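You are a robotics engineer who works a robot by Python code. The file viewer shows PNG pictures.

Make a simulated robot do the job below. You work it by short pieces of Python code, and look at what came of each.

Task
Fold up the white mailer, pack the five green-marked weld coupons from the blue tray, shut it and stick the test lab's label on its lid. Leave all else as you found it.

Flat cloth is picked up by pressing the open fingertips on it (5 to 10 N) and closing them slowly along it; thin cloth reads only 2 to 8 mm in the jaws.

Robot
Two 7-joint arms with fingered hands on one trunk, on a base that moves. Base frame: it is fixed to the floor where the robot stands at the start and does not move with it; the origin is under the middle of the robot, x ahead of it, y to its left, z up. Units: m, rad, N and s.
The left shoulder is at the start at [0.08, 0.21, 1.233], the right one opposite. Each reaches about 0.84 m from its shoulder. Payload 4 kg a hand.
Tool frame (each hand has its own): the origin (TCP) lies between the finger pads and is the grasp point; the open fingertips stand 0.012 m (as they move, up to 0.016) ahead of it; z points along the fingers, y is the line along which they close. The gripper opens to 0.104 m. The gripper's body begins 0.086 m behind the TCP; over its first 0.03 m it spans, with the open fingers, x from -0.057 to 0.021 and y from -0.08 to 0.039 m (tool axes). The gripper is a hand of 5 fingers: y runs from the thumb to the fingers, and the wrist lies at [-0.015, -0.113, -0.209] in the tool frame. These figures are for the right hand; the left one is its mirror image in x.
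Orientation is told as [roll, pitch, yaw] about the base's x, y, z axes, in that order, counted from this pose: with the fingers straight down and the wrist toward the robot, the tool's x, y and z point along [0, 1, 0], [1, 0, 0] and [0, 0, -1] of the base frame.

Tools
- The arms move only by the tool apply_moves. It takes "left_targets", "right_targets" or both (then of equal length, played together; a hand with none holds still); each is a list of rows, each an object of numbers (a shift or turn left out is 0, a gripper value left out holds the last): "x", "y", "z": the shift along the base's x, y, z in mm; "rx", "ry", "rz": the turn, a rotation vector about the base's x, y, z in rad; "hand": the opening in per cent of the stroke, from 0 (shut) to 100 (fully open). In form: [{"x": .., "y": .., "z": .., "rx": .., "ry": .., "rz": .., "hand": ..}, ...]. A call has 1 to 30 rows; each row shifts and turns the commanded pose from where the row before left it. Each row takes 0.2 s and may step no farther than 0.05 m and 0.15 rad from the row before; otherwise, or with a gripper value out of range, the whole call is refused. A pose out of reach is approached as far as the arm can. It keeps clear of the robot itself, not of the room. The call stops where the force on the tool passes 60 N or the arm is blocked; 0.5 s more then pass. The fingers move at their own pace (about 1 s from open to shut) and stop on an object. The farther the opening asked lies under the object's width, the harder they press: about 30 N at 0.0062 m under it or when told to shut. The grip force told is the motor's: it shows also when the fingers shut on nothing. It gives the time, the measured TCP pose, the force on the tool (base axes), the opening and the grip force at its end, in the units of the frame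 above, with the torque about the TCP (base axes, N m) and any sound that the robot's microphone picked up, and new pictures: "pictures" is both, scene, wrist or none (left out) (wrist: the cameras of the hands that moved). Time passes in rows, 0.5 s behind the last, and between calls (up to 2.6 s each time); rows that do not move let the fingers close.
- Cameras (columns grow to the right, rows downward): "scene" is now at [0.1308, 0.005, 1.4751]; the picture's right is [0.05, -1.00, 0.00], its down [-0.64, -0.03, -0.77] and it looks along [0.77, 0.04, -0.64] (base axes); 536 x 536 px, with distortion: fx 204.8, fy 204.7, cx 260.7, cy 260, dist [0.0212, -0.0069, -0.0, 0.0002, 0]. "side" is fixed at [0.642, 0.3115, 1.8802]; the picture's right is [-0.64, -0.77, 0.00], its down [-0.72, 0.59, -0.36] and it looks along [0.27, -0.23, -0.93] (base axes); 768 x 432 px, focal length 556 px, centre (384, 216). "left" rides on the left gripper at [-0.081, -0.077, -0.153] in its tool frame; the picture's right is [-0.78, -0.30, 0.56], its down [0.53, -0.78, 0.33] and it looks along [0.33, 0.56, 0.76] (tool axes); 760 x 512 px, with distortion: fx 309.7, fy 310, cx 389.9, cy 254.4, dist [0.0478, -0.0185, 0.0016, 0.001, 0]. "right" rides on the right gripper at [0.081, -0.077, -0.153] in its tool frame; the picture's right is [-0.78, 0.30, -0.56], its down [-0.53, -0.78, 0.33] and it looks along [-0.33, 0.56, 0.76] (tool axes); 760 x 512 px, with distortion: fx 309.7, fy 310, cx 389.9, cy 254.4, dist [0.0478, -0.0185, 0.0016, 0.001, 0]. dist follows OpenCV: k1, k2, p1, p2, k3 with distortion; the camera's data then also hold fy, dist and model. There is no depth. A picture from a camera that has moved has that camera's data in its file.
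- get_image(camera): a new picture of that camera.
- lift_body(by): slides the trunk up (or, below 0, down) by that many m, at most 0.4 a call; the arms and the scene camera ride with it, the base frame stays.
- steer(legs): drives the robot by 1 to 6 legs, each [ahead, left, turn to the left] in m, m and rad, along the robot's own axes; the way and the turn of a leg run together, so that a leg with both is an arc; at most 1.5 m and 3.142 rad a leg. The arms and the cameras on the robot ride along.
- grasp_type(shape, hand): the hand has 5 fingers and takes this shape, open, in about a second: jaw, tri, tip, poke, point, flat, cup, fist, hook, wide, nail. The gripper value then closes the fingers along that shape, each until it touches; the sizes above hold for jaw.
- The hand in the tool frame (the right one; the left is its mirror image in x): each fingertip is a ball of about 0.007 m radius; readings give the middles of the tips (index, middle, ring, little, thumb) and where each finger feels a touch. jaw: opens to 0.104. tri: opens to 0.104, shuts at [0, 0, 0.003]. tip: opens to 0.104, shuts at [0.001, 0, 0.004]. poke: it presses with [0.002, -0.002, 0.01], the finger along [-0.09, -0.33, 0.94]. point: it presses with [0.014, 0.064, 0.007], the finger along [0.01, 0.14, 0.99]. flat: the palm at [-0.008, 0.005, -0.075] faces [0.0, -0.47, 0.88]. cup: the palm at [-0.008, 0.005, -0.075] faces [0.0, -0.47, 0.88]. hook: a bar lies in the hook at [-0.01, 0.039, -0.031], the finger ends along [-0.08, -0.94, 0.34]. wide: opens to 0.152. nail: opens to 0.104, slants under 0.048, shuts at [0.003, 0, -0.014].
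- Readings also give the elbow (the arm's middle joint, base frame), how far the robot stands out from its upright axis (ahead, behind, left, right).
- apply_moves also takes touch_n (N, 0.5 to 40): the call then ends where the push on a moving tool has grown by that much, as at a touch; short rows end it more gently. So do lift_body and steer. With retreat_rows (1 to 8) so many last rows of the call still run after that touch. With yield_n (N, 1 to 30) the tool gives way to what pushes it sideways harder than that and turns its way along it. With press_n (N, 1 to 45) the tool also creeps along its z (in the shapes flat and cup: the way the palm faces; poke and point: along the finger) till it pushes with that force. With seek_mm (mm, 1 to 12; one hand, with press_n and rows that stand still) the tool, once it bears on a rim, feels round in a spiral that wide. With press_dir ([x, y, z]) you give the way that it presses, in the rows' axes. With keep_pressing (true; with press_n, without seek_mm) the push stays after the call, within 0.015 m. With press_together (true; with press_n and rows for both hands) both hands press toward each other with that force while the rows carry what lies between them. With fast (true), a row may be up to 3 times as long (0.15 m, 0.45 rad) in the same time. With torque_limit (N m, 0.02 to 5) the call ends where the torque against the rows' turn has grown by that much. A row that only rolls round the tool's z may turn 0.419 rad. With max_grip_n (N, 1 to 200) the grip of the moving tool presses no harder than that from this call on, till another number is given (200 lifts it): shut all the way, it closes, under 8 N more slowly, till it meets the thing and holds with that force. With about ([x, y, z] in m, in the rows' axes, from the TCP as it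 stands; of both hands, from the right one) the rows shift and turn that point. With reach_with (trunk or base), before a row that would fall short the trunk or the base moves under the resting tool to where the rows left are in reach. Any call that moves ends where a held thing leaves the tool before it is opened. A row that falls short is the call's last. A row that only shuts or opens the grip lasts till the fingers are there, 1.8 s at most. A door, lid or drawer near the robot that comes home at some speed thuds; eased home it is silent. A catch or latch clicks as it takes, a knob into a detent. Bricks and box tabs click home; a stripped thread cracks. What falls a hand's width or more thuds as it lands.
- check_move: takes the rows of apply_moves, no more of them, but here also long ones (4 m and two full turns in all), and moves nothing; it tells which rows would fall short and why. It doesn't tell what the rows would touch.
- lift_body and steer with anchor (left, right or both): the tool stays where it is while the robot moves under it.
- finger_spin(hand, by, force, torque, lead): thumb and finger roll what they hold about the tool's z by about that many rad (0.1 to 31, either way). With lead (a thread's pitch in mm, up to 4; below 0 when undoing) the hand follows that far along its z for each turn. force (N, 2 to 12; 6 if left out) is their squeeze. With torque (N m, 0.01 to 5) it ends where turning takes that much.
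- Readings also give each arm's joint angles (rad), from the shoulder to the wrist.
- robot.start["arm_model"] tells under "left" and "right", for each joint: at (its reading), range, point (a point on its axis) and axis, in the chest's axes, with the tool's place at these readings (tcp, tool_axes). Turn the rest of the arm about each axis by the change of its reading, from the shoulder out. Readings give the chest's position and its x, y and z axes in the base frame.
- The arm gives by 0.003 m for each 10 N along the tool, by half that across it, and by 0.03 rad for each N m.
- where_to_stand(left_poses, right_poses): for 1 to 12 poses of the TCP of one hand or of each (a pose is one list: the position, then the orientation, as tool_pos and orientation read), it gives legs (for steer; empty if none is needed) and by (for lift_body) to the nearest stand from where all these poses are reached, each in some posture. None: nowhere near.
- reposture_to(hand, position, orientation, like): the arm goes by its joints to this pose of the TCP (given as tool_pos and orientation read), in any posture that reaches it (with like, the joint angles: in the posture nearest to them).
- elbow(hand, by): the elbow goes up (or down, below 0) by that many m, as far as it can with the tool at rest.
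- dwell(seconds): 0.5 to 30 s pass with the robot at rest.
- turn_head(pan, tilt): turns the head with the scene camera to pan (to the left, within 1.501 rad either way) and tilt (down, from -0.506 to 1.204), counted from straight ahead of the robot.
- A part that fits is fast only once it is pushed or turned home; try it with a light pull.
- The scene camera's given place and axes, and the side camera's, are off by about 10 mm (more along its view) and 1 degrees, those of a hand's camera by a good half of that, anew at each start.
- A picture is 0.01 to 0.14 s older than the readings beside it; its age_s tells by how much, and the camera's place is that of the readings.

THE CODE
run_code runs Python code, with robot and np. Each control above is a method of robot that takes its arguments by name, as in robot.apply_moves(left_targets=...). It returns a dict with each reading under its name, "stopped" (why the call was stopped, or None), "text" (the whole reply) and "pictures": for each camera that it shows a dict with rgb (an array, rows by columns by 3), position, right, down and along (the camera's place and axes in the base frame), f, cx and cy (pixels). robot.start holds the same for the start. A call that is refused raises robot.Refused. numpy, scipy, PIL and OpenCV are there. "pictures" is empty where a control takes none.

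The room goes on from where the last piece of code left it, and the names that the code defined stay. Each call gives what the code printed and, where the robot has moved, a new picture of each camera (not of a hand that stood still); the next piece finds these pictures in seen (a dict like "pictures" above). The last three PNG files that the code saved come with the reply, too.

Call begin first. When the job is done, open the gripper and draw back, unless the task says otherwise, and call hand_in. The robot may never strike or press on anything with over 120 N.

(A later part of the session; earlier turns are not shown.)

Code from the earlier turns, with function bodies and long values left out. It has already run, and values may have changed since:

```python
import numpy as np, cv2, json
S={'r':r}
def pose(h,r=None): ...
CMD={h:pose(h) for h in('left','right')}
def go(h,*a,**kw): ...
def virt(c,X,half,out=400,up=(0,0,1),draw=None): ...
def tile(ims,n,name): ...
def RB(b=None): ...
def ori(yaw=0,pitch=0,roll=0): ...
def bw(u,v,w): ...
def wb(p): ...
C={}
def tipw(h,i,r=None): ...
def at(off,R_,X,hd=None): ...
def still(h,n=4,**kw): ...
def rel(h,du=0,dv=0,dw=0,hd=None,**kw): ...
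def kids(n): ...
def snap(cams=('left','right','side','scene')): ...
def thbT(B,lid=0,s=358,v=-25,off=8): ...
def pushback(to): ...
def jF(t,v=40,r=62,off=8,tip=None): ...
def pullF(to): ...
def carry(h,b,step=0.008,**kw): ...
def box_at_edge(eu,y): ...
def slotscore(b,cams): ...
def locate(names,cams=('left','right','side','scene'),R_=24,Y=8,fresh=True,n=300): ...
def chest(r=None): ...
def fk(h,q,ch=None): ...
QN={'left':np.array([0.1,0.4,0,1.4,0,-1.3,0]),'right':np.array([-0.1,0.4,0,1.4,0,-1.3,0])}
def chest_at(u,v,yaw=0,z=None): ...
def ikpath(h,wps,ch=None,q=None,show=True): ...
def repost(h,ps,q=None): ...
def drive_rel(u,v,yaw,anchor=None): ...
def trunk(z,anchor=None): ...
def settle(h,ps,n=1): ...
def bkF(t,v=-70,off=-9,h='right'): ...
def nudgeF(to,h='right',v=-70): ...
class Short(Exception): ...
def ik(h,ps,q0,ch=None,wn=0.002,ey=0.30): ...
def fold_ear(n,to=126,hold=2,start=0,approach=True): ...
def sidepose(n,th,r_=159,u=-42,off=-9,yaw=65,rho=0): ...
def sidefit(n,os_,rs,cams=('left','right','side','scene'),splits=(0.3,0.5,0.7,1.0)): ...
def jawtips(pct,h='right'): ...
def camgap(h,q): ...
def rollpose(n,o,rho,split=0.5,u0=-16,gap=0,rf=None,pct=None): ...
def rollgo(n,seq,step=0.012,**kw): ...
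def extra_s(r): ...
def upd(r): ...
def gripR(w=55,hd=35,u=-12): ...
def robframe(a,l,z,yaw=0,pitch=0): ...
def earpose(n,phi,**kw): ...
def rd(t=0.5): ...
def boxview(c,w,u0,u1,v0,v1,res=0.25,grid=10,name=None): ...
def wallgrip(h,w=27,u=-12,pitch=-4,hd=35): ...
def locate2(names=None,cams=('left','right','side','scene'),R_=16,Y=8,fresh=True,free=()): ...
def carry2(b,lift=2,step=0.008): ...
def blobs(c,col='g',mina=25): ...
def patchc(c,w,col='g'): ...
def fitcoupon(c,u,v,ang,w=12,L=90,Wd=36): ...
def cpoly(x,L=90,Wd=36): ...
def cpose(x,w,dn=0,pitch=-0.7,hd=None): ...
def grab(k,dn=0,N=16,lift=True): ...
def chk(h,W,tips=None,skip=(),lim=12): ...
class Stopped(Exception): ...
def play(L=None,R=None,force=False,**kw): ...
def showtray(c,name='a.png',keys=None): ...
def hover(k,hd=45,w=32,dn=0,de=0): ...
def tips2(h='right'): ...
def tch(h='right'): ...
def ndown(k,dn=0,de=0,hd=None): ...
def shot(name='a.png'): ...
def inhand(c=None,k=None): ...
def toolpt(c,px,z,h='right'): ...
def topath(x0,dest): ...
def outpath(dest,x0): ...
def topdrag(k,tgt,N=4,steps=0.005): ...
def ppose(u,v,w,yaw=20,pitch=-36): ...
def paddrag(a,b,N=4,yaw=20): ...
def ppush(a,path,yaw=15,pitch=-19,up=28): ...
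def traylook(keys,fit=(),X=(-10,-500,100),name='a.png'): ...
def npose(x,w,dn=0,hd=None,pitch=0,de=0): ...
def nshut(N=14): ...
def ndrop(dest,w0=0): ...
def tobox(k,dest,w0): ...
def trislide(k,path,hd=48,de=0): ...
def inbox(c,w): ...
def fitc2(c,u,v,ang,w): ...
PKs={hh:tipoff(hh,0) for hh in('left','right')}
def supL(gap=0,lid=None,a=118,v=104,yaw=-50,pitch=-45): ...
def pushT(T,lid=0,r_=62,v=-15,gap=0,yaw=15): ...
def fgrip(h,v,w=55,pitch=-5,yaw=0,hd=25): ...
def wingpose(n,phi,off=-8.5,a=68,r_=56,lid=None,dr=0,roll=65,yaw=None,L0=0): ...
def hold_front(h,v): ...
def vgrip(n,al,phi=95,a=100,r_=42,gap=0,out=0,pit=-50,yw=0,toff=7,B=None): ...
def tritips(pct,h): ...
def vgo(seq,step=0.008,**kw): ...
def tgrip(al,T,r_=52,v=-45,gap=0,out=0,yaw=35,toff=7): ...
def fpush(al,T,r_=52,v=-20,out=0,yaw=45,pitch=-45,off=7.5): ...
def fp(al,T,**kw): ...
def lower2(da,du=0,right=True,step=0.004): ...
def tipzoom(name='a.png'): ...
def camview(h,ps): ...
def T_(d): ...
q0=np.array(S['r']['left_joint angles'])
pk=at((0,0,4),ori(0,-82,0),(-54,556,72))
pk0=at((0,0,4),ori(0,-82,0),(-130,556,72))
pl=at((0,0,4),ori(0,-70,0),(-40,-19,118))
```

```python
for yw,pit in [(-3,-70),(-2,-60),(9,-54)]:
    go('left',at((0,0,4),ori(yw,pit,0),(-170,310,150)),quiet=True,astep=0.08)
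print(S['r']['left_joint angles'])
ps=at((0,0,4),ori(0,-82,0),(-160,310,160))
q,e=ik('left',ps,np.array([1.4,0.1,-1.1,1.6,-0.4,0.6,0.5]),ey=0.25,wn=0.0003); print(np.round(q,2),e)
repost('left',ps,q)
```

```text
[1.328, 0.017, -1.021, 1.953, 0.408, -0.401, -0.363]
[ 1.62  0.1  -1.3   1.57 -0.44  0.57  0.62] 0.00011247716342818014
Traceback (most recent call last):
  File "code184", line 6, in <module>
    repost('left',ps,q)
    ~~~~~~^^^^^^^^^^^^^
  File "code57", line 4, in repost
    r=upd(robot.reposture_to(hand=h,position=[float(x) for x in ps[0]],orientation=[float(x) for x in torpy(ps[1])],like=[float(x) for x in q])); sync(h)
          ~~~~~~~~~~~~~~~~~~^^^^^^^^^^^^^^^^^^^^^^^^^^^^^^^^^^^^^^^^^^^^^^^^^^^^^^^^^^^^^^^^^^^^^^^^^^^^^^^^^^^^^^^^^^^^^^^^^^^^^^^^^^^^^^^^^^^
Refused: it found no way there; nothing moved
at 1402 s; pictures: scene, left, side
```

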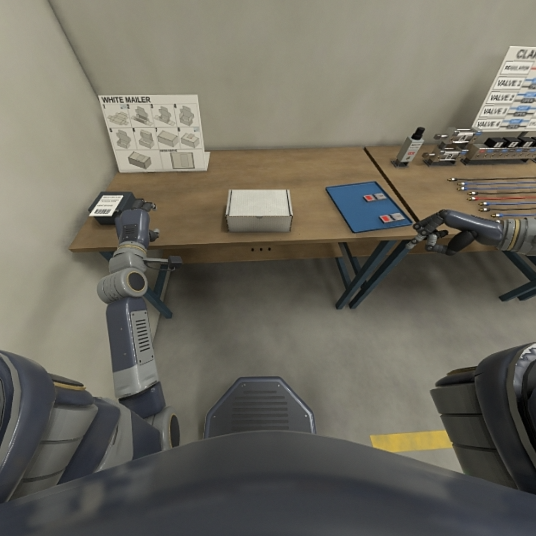

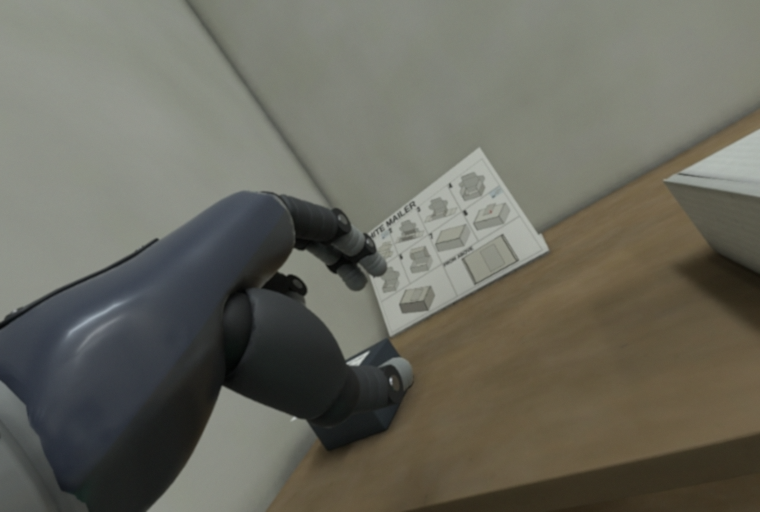

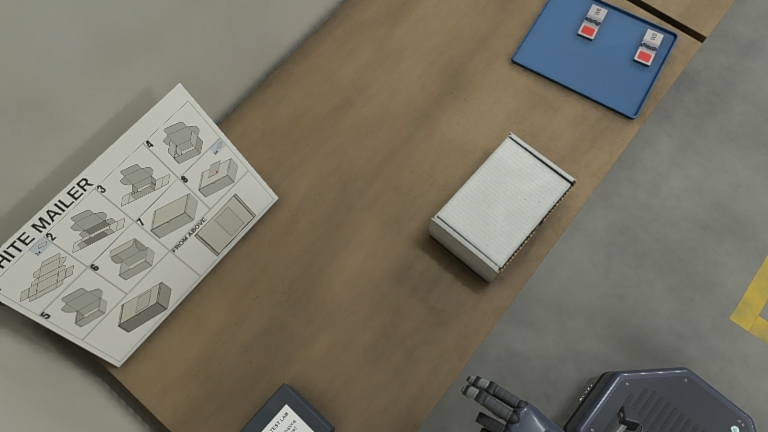

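```python
for yw,pit in [(-2,-60),(-3,-70),(0,-82)]:
    go('left',at((0,0,4),ori(yw,pit,0),(-170,310,150)),quiet=True,astep=0.08)
q0=np.array(S['r']['left_joint angles']); print(q0)
for bu,bv,yw,z in [(-560,-330,20,1.2),(-520,-380,30,1.2),(-540,-400,25,1.2),(-500,-420,35,1.2),(-540,-380,25,1.28),(-520,-400,30,1.28)]:
    ch=chest_at(bu,bv,yw,z)
    for p_ in [pl,at((0,0,4),ori(0,-70,0),(-110,-19,160))]:
        q,e=ik('left',p_,q0,ch,ey=0.27,wn=0.0005); pts=fk('left',q,ch)[2]
        print('place',bu,bv,yw,z,np.round(q,2),round(e,4),camgap('left',q),np.round(wb(pts[3])))
    for o_ in [ori(45,-20,0),ori(60,-20,0)]:
        pr=at(PKs['right'],o_,(30,-19,90)); q,e=ik('right',pr,np.array(S['r']['right_joint angles']),ch,ey=0.33); print('    R',np.round(q,2),round(e,4),camgap('right',q))
```

```text
[ 1.429 -0.021 -0.984  1.574  2.466 -0.667 -2.37 ]
place -560 -330 20 1.2 [ 1.09  0.16 -1.23  1.56  2.61 -0.32 -2.43] 0.0 117 [-572.  -63.   50.]
place -560 -330 20 1.2 [-0.98 -0.24  0.92  1.88  2.3  -0.27 -2.05] 0.0 117 [-634.  -71.   58.]
    R [ 0.11  1.3  -1.52  1.11  0.57 -0.73  0.93] 0.0001 117
    R [ 0.17  1.3  -1.5   1.05  1.01 -0.53  0.35] 0.0001 117
place -520 -380 30 1.2 [ 0.87  0.24 -1.08  1.49  2.49 -0.41 -2.22] 0.0 117 [-564.  -95.   54.]
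place -520 -380 30 1.2 [-1.37 -0.2   1.32  1.8   2.09 -0.44 -1.79] 0.0 117 [-615. -124.   54.]
    R [ 0.22  1.26 -1.51  1.25  0.42 -0.9   1.09] 0.0001 117
    R [ 0.3   1.2  -1.41  1.23  0.68 -0.69  0.6 ] 0.0 117
place -540 -400 25 1.2 [ 0.88  0.25 -0.95  1.46  2.4  -0.46 -2.14] 0.0 117 [-558. -112.   54.]
place -540 -400 25 1.2 [ 1.62  0.04 -1.4   1.76  1.84 -0.64 -1.63] 0.0006 117 [-579. -180.   47.]
    R [ 0.01  1.32 -1.51  0.99  0.53 -0.77  1.02] 0.0002 117
    R [ 0.08  1.32 -1.5   0.95  0.89 -0.55  0.53] 0.0001 117
place -500 -420 35 1.2 [ 0.69  0.29 -0.88  1.41  2.38 -0.51 -2.08] 0.0 117 [-552. -128.   57.]
place -500 -420 35 1.2 [ 1.35  0.2  -1.35  1.71  2.04 -0.57 -1.7 ] 0.0 117 [-596. -159.   53.]
    R [ 0.21  1.27 -1.51  1.24  0.39 -0.96  1.16] 0.0001 117
    R [ 0.3   1.2  -1.41  1.23  0.58 -0.74  0.72] 0.0 117
place -540 -380 25 1.28 [ 0.71  0.18 -0.79  1.22  2.62 -0.64 -2.47] 0.0 117 [-555. -115.  130.]
place -540 -380 25 1.28 [-1.15 -0.22  1.12  1.56  2.54 -0.57 -2.3 ] 0.0 117 [-625. -123.  136.]
    R [ 0.04  1.14 -1.51  0.95  0.32 -0.66  1.1 ] 0.0002 117
    R [ 0.11  1.16 -1.52  0.91  0.75 -0.42  0.55] 0.0001 117
place -520 -400 30 1.28 [ 0.66  0.23 -0.81  1.18  2.62 -0.67 -2.43] 0.0 117 [-551. -124.  132.]
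place -520 -400 30 1.28 [-1.37 -0.2   1.33  1.52  2.45 -0.63 -2.2 ] 0.0 117 [-615. -144.  134.]
    R [ 0.11  1.13 -1.53  1.04  0.26 -0.75  1.19] 0.0001 117
    R [ 0.2   1.13 -1.53  1.02  0.57 -0.49  0.73] 0.0001 117
at 1406 s; pictures: scene, left, side
```

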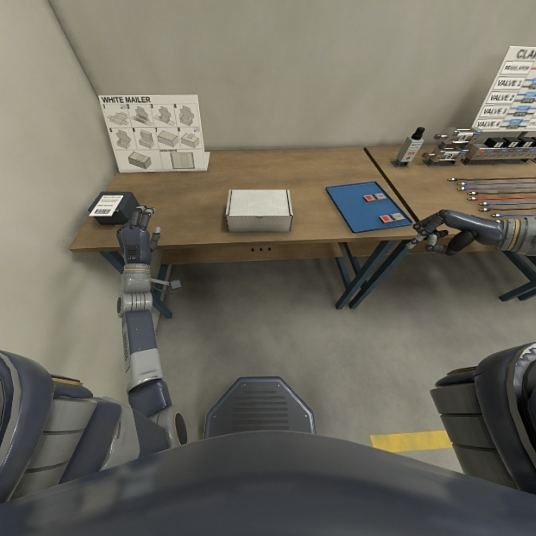

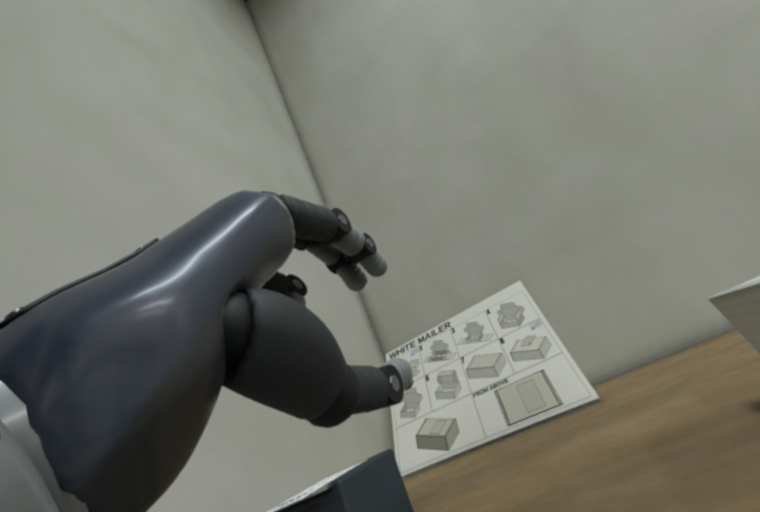

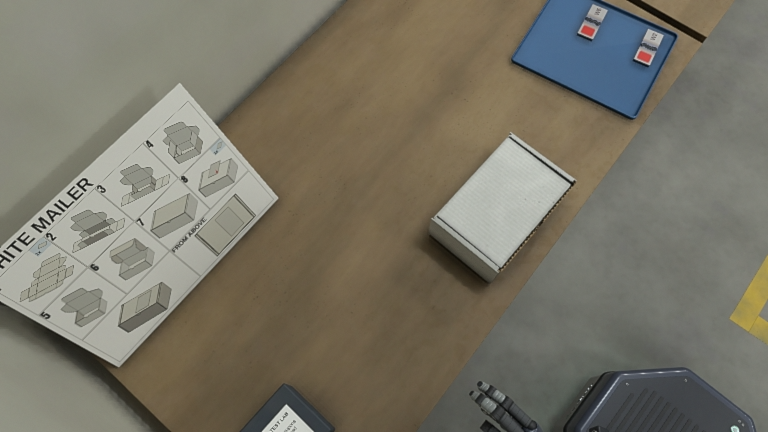

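```python
drive_rel(-690,160,0)
go('left',at((0,0,4),ori(0,-82,0),(-140,480,160)))
trunk(1.14)
print(np.round(wb(pose('left')[0])),np.round(wb(pose('right')[0])))
ps=at((0,0,4),ori(0,-82,0),(-110,545,85),30)
chk('left',[ps]); go('left',ps)
print(S['r']['left_joint angles'],np.round(wb(S['r']['left_elbow'])),S['r']['stands out'])
snap(); O2=dict(C)
VV={c:virt(C[c],bw(-30,540,60),0.13,700) for c in ['left','right','side','scene']}
tile([VV[c]['rgb'] for c in VV],2,'a.png')
```

```text
base [-691.  156.    0.] 0.3 None
L p [0.5948 0.3599 1.0146] o [  0.5 -81.7   8.7] F [-0.5, 0.6, -1.0] w 0.0503 g 0.0
  | left joints allow a turn about the tool's z of: [5.411, -1.571]
chest z 1.1433 None
[-145.  479.  100.] [-270. -195.  134.]
q end [ 1.19  0.23 -0.72  1.35  2.62 -0.72 -2.34]
L p [0.6143 0.4288 0.9366] o [  1.  -82.2   8.3] F [-1.0, 0.5, -0.1] w 0.0296 g 0.1
  | left joints allow a turn about the tool's z of: [5.585, -0.349]
[1.307, 0.243, -0.871, 1.367, 2.69, -0.71, -2.393] [-610.  430.   -5.] [0.593, 0.27, 0.454, 0.6]
at 1411 s; pictures: scene, right, left, side, a.png
```

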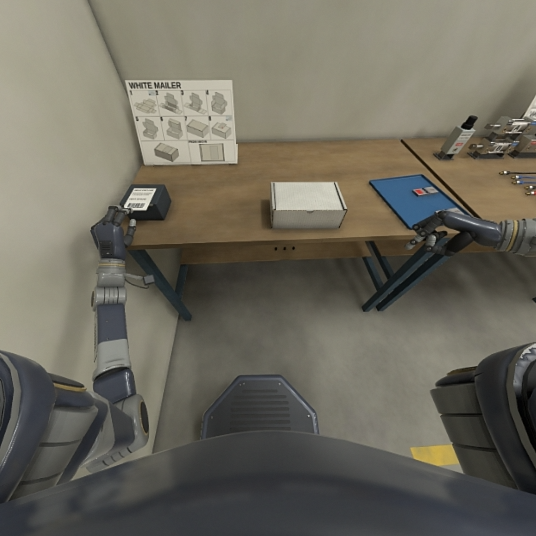

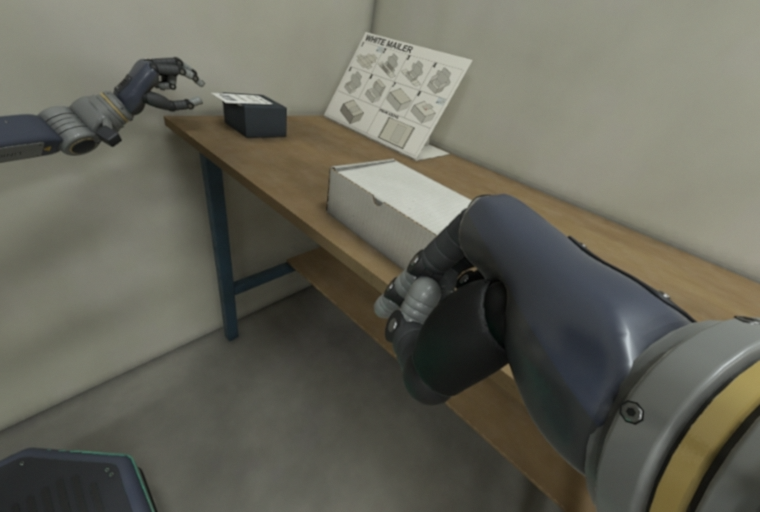

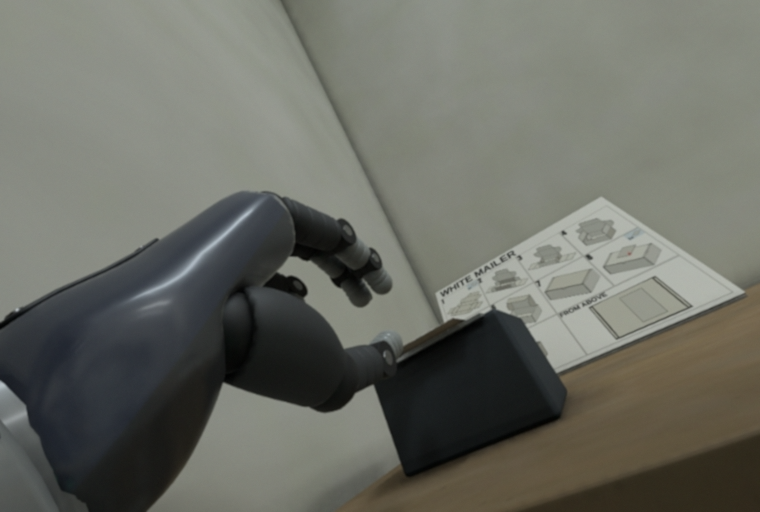

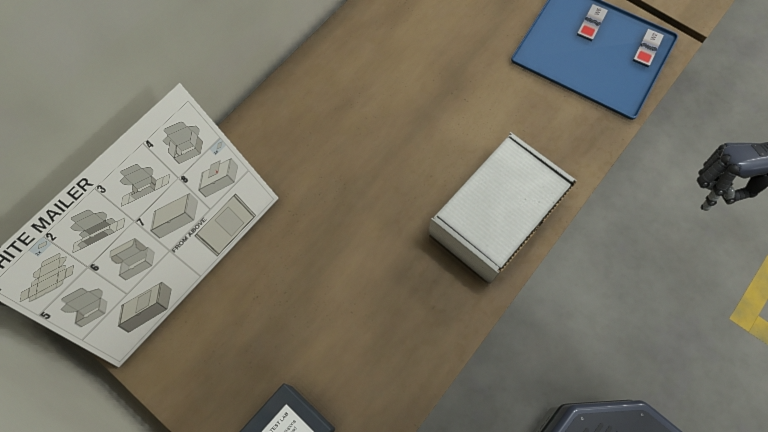

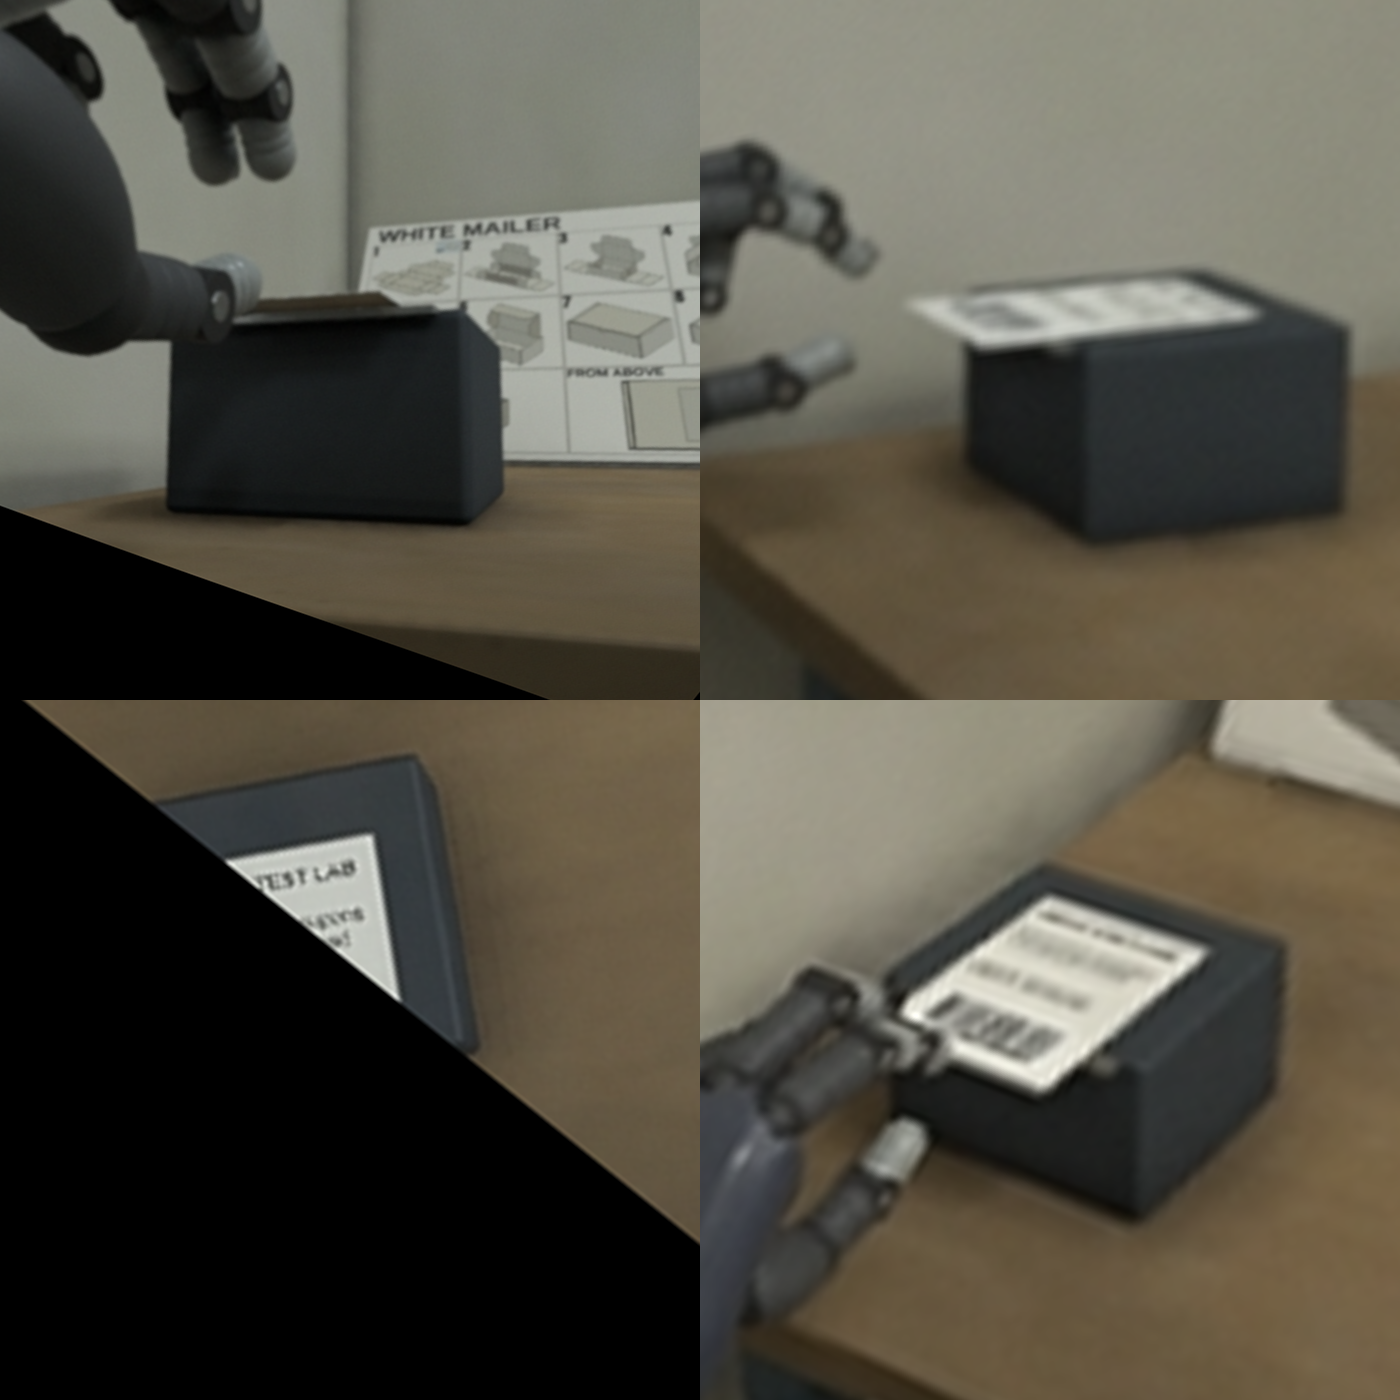

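```python
print('near right',T_({'left':(381,292),'right':(272,348),'scene':(344,395)}))
print('near left',T_({'right':(204,301),'scene':(188,320)}))
print('far right',T_({'right':(564,315),'side':(372,134),'scene':(511,250)}))
print('far right no side',T_({'right':(564,315),'scene':(511,250)}))
print('far left',T_({'right':(470,278),'scene':(347,196)}))
print('bar right',T_({'left':(432,308),'right':(366,349),'scene':(412,366)}))
print('disp bottom near right',T_({'left':(468,523),'right':(391,543),'scene':(439,521)}))
print('disp bottom far right',T_({'left':(503,497),'right':(643,511),'scene':(577,400)}))
print('thumb',T_({'left':(238,281),'right':(136,357),'scene':(207,440)}))
print('index',T_({'left':(270,155),'right':(157,258)}))
print([np.round(wb(tipw('left',i)),1) if np.abs(tipw('left',i)).max()<5 else np.round(tipw('left',i),1) for i in (0,1,4)])
print(S['r']['left_fingertips'])
```

```text
near right (array([-70.7, 515.6,  71.6]), [0.0011, 0.0017, 0.0011])
near left (array([-68.6, 586.6,  74.5]), [0.0023, 0.0023])
far right (array([ 47.3, 517.5,  71.6]), [0.0007, 0.0009, 0.0009])
far right no side (array([ 48.4, 518.1,  71.2]), [0.0006, 0.0006])
far left (array([ 47.4, 594.7,  71.1]), [0.0007, 0.0007])
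bar right (array([-39.3, 506.5,  70.6]), [0.0018, 0.0021, 0.0003])
disp bottom near right (array([-32.3, 497.4,  -1.1]), [0.0005, 0.0011, 0.0008])
disp bottom far right (array([ 70.9, 496. ,  -2.6]), [0.0008, 0.0005, 0.0009])
thumb (array([-113.6,  541.9,   67.3]), [0.0016, 0.0023, 0.0008])
index (array([-107.4,  535.7,  102.9]), [0.0014, 0.0014])
[array([-106.6,  535.8,  103.5]), array([-106. ,  552.5,  103.8]), array([-113.7,  543.7,   63. ])]
[[-0.0077, 0.0206, 0.0039], [0.009, 0.021, 0.0045], [0.0247, -0.0075, -0.0555], [0.0362, -0.009, -0.0621], [0.0001, -0.0205, 0.0024]]
at 1411 s; pictures: none, as the robot has not moved
```

```python
Rp=ori(0,-87,0)
p1=at((0,0,4),Rp,(-100,554,73),26); p2=at((0,0,4),Rp,(-56,554,72.5),26)
chk('left',[p1,p2],lim=25)
go('left',p1,step=0.01,quiet=True)
go('left',p2,step=0.008,touch_n=3); settle('left') if False else None
print(S['r']['left_joint angles'],S['r']['stopped'],[np.round(tipw('left',i),1) for i in (0,1,4)],tch('left'))
def lz(P=(-45,550,65),half=0.09,cams=('left','right','side','scene')):
    global VV
    snap(cams); VV={c:virt(C[c],bw(*P),half,700) for c in cams}
    tile([VV[c]['rgb'] for c in VV],2,'a.png')
lz()
```

```text
[-75. 554.  73.] 0.0001 117 {('thb', 'table'): 25}
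   [-60. 554.  73.] 0.0001 117 {('thb', 'table'): 25}
q end [ 0.59  0.38 -0.07  1.01  2.62 -0.92 -2.47]
L p [0.6661 0.4477 0.9257] o [ -1.2 -87.4  10.1] F [0.3, -0.4, 0.2] w 0.0264 g 0.0
  | left joints allow a turn about the tool's z of: [1.745, -5.585]
[0.831, 0.403, -0.469, 1.028, 2.857, -0.88, -2.576] None [array([0.7, 0.4, 0.9]), array([0.7, 0.5, 0.9]), array([0.7, 0.4, 0.9])] []
at 1414 s; pictures: scene, left, side, a.png
```

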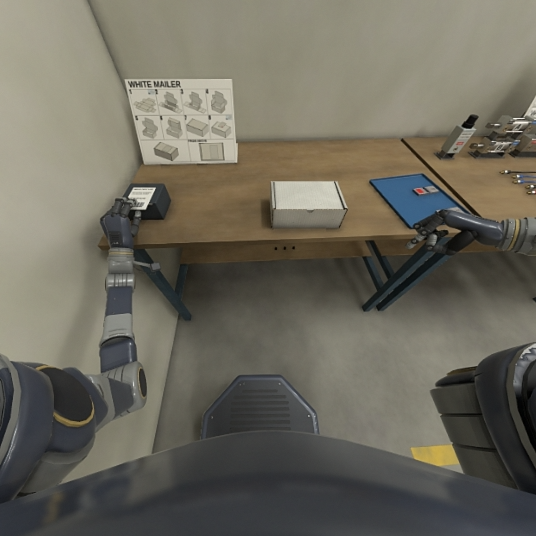

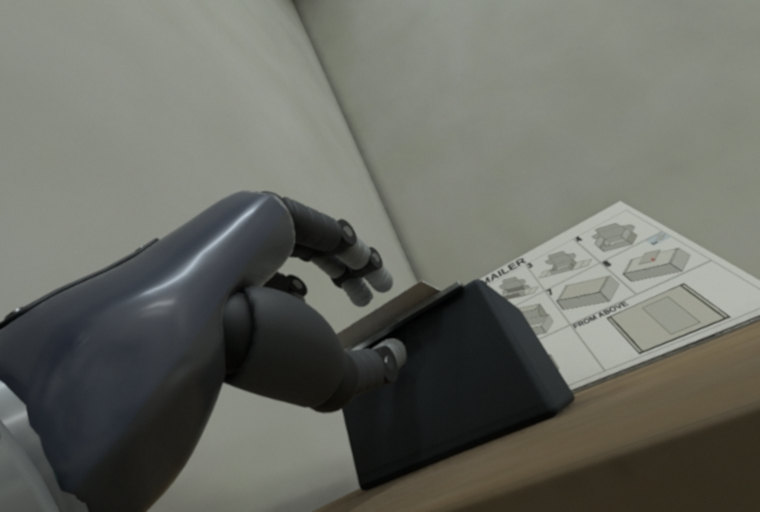

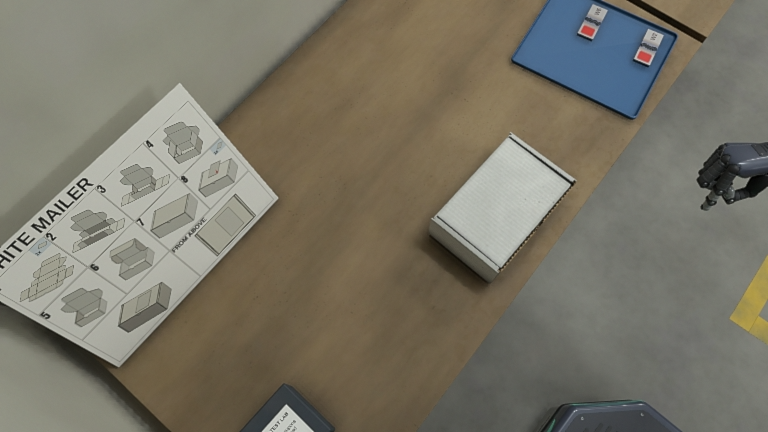

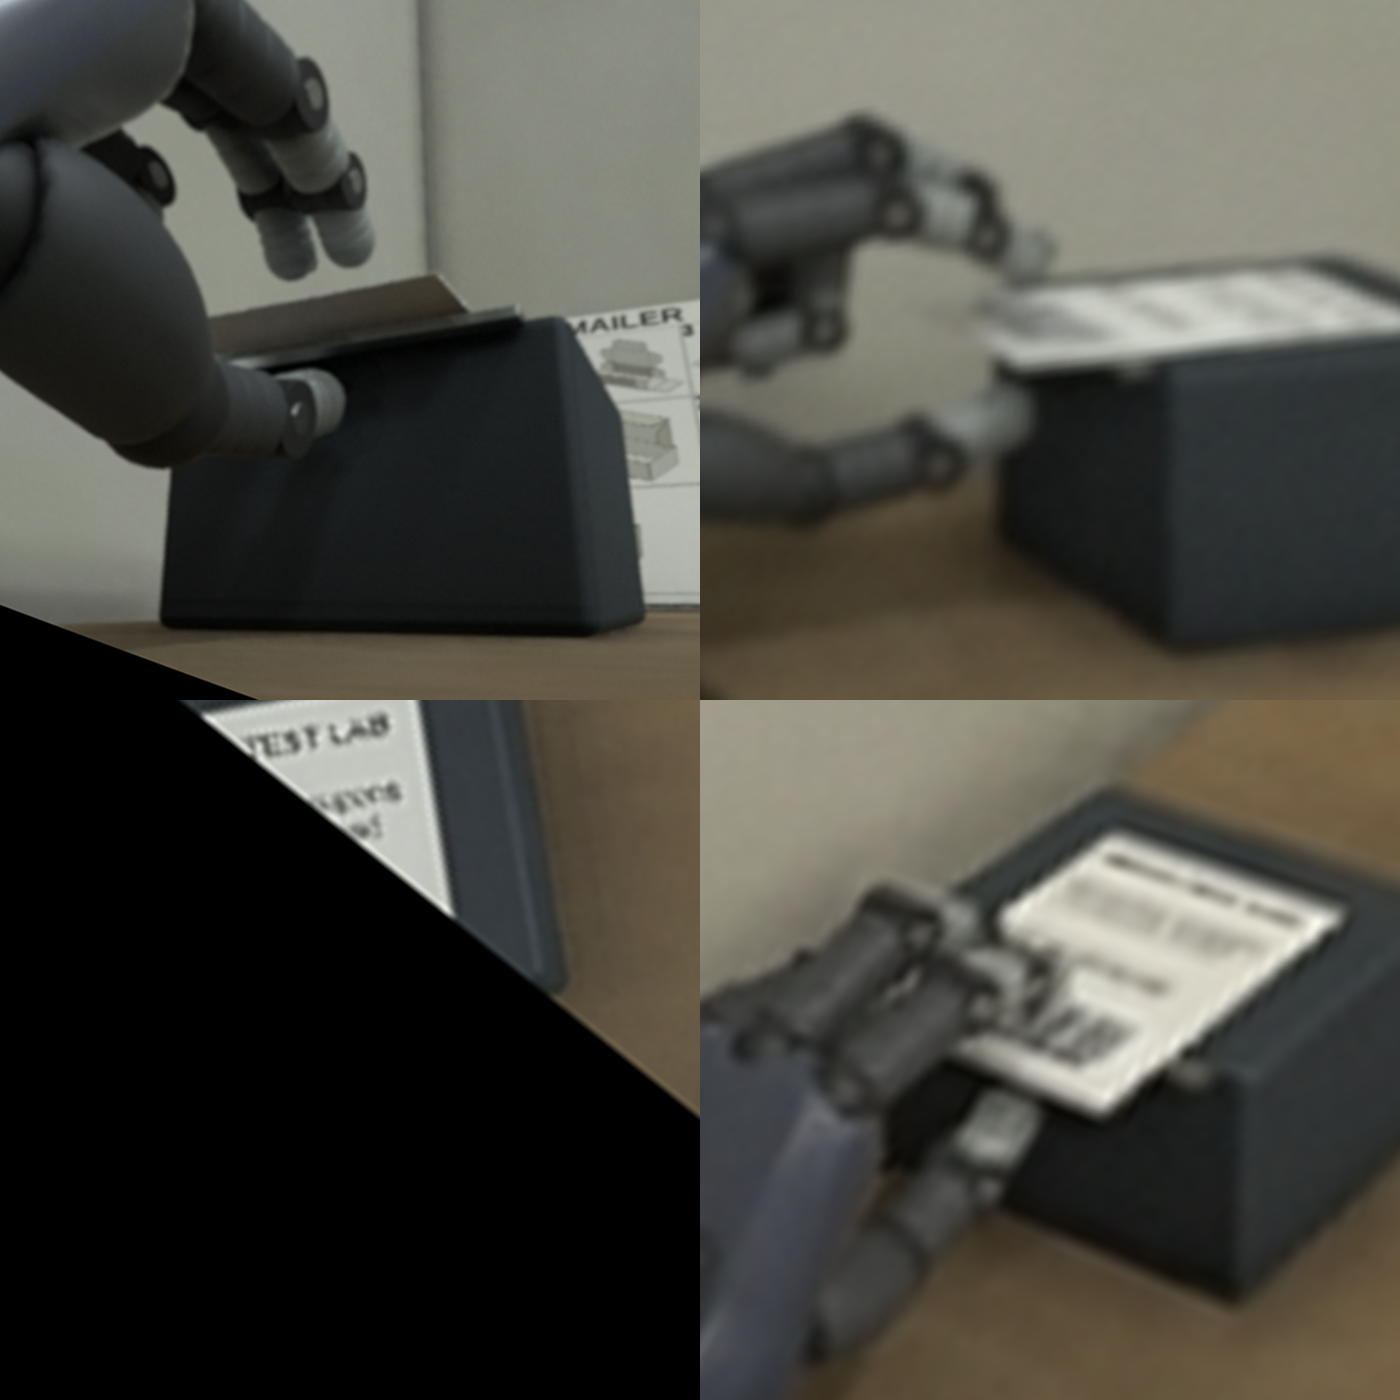

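```python
print('elbow',np.round(wb(S['r']['left_elbow'])),S['r']['stands out'])
print('near right',T_({'left':(441,274),'right':(299,366),'scene':(403,418)}))
print('near right L+scene',T_({'left':(441,274),'scene':(403,418)}))
print('far right',T_({'scene':(650,208),'side':(430,-28)}))
print([np.round(wb(tipw('left',i)),1) for i in (0,1,4)], np.round(RB().T@pose('left')[1],3))
```

```text
elbow [-548.  447.    4.] [0.646, 0.27, 0.461, 0.599]
near right (array([-70.6, 516.7,  70.3]), [0.0012, 0.0018, 0.0014])
near right L+scene (array([-68.3, 517. ,  70.1]), [0.0001, 0.0001])
far right (array([ 45.4, 514.1,  76.1]), [0.0012, 0.0012])
[array([-54.3, 546.3,  93.1]), array([-53.7, 563. ,  93.5]), array([-57.7, 554.5,  50.5])] [[ 0.003  0.046  0.999]
 [ 1.     0.001 -0.003]
 [-0.001  0.999 -0.046]]
at 1414 s; pictures: none, as the robot has not moved
```

```python
rel('left',0,0,-1,hd=10,quiet=True,max_grip_n=12)
print([np.round(wb(tipw('left',i)),1) for i in (0,1,4)],tch('left'))
p,R_=CMD['left']
go('left',[(p,R_,0)]*5,max_grip_n=12)
print([np.round(wb(tipw('left',i)),1) for i in (0,1,4)],tch('left'),S['r']['left_fingertips'],S['r'].get('left_mean force'))
lz()
```

```text
[array([-56.2, 545.6,  82.5]), array([-56.6, 562.7,  82.7]), array([-58.7, 553.7,  55.3])] []
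L p [0.6648 0.4487 0.9242] o [ -0.6 -87.3   9.7] F [-0.7, -0.2, 1.5] w 0.0 g 12.2
  | left_mean force: [0.13, 0.3, 1.25]
  | left_touch: [[-0.0079, 0.0019, 0.0034], [0.0087, 0.0022, 0.0053], -, -, [0.0005, 0.0014, 0.0024]]
  | right_mean force: [0.09, 0.0, 0.11]
  | left joints allow a turn about the tool's z of: [1.745, -5.585]
[array([-56.7, 547.4,  78.4]), array([-56.6, 563.6,  77. ]), array([-58.7, 555.4,  67.1])] [[-7.9, 1.9, 3.4], [8.7, 2.2, 5.3], None, None, [0.5, 1.4, 2.4]] [[-0.0078, 0.0074, 0.0032], [0.0084, 0.006, 0.0034], [0.0248, -0.007, -0.0631], [0.0361, -0.0066, -0.0681], [0.0002, -0.004, 0.0018]] [0.13, 0.3, 1.25]
at 1417 s; pictures: scene, left, side, a.png
```

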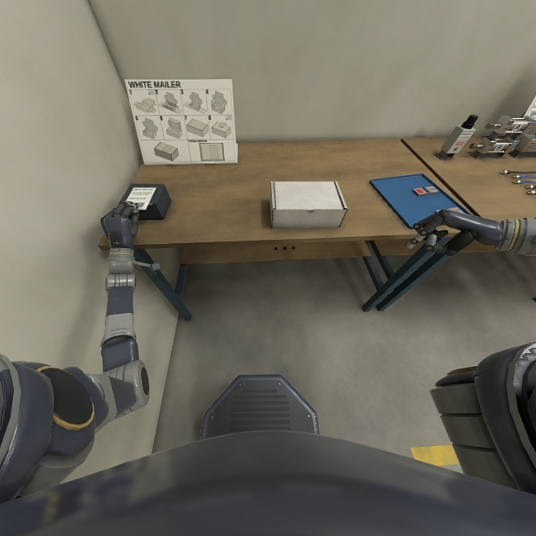

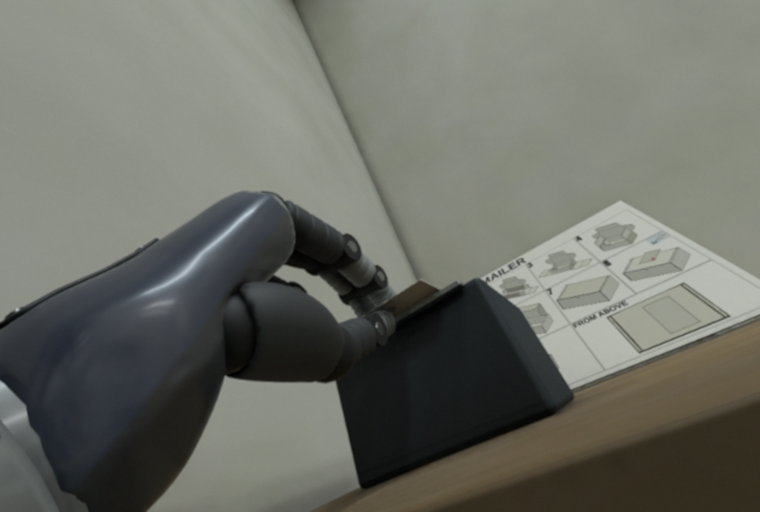

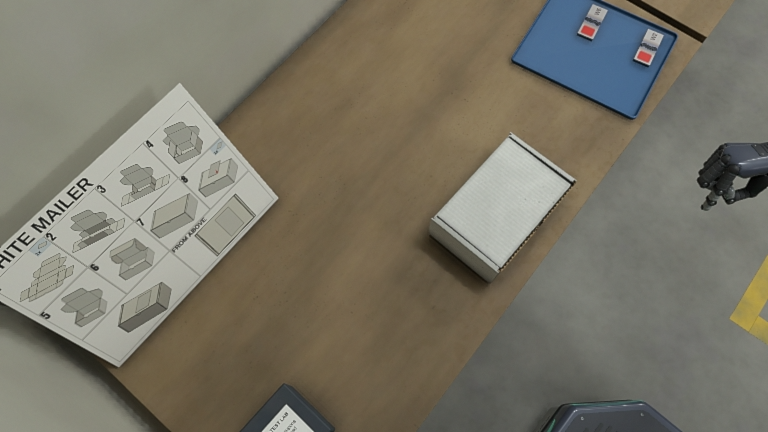

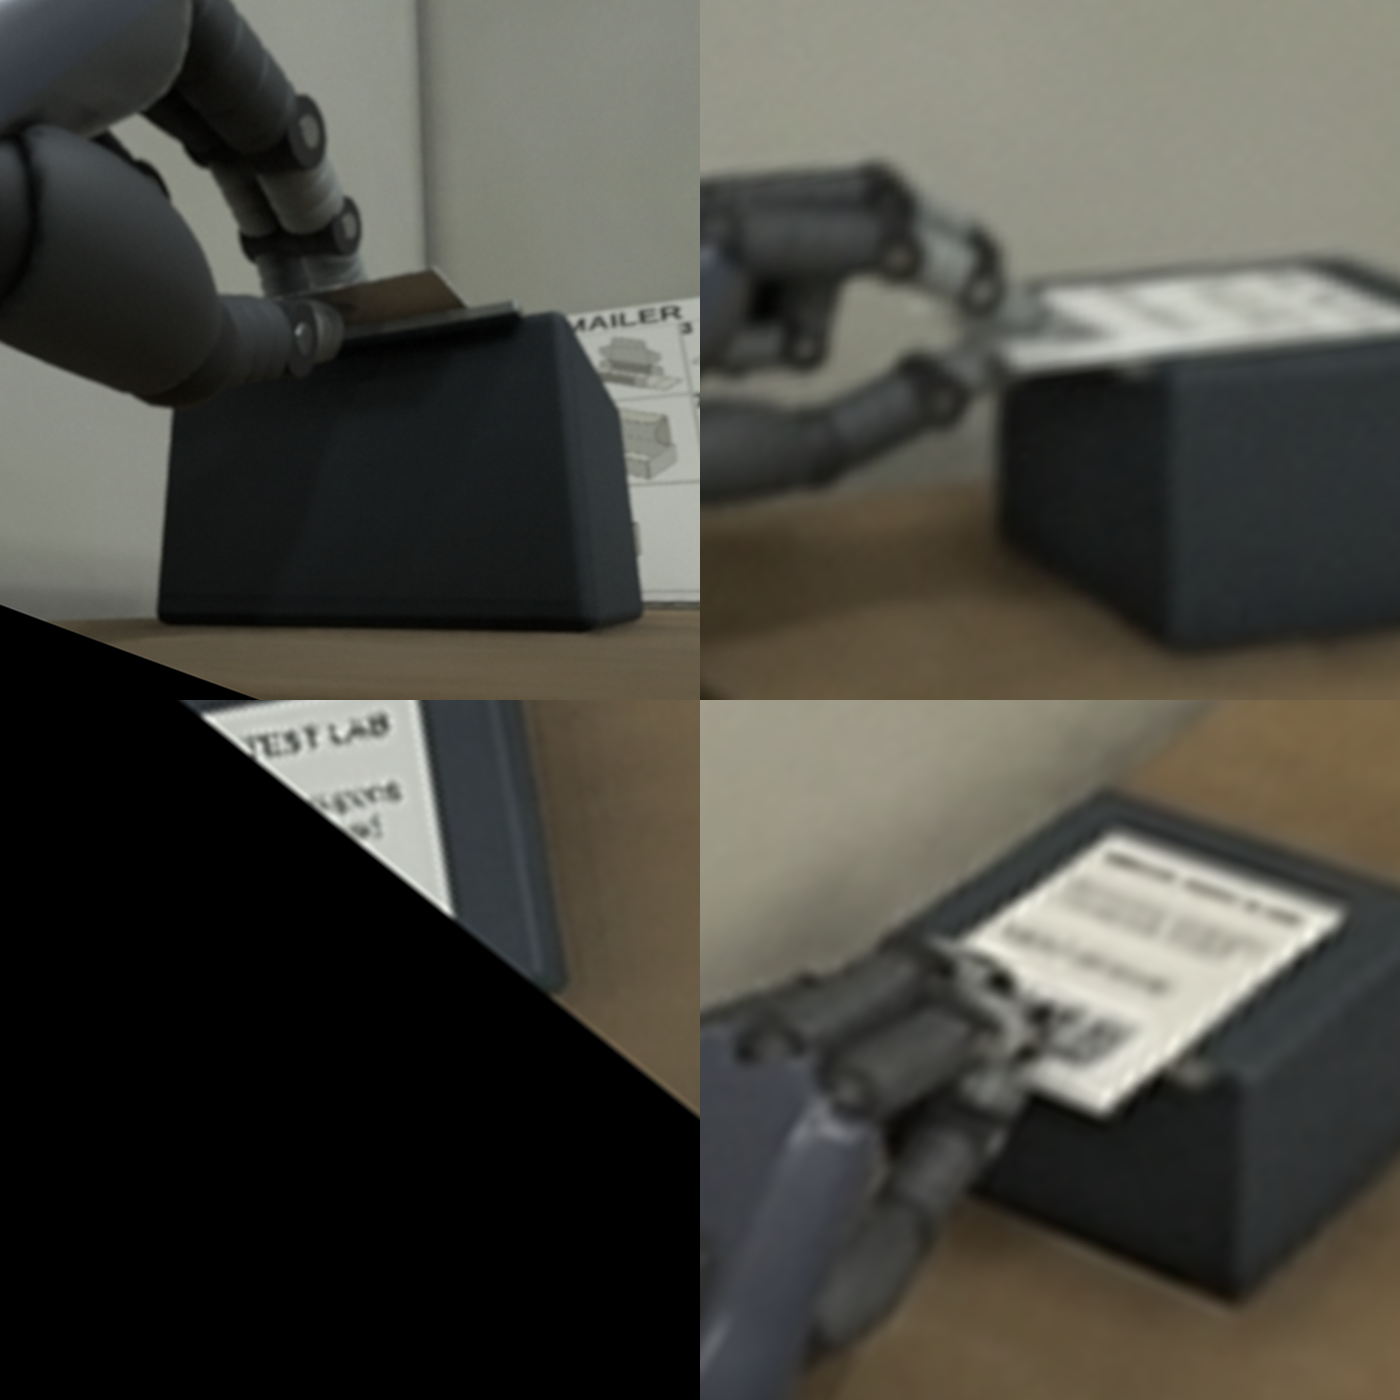

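```python
def lst(): 
    r=S['r']; print(np.round(wb(pose('left')[0]),1),'F',np.round(RB().T@np.array(r.get('left_mean force',r['left_contact_force'])),2),'T',r['left_wrist_torque'],tch('left'))
for i in range(3):
    rel('left',-1.5,0,3,quiet=True,step=0.002); still('left',3,quiet=True); lst()
lz()
```

```text
[-61.5 555.   73.8] F [ 0.25 -0.22  0.22] T [0.01, 0.01, 0.01] [[-8.5, 1.8, 3.0], [7.8, 0.9, 4.8], None, None, [0.1, -0.1, 2.2]]
[-62.9 554.3  76.7] F [ 0.13 -0.17 -0.19] T [0.02, -0.03, 0.03] [[-9.1, 1.7, 2.4], [7.4, 1.4, 3.4], None, None, [0.2, 0.7, 2.3]]
[-63.2 555.   79.6] F [-0.36 -0.    0.27] T [0.01, -0.06, -0.02] [[-8.9, 2.8, 4.1], [7.1, 1.3, 4.2], None, None, [0.5, 0.8, 1.8]]
at 1421 s; pictures: scene, left, side, a.png
```

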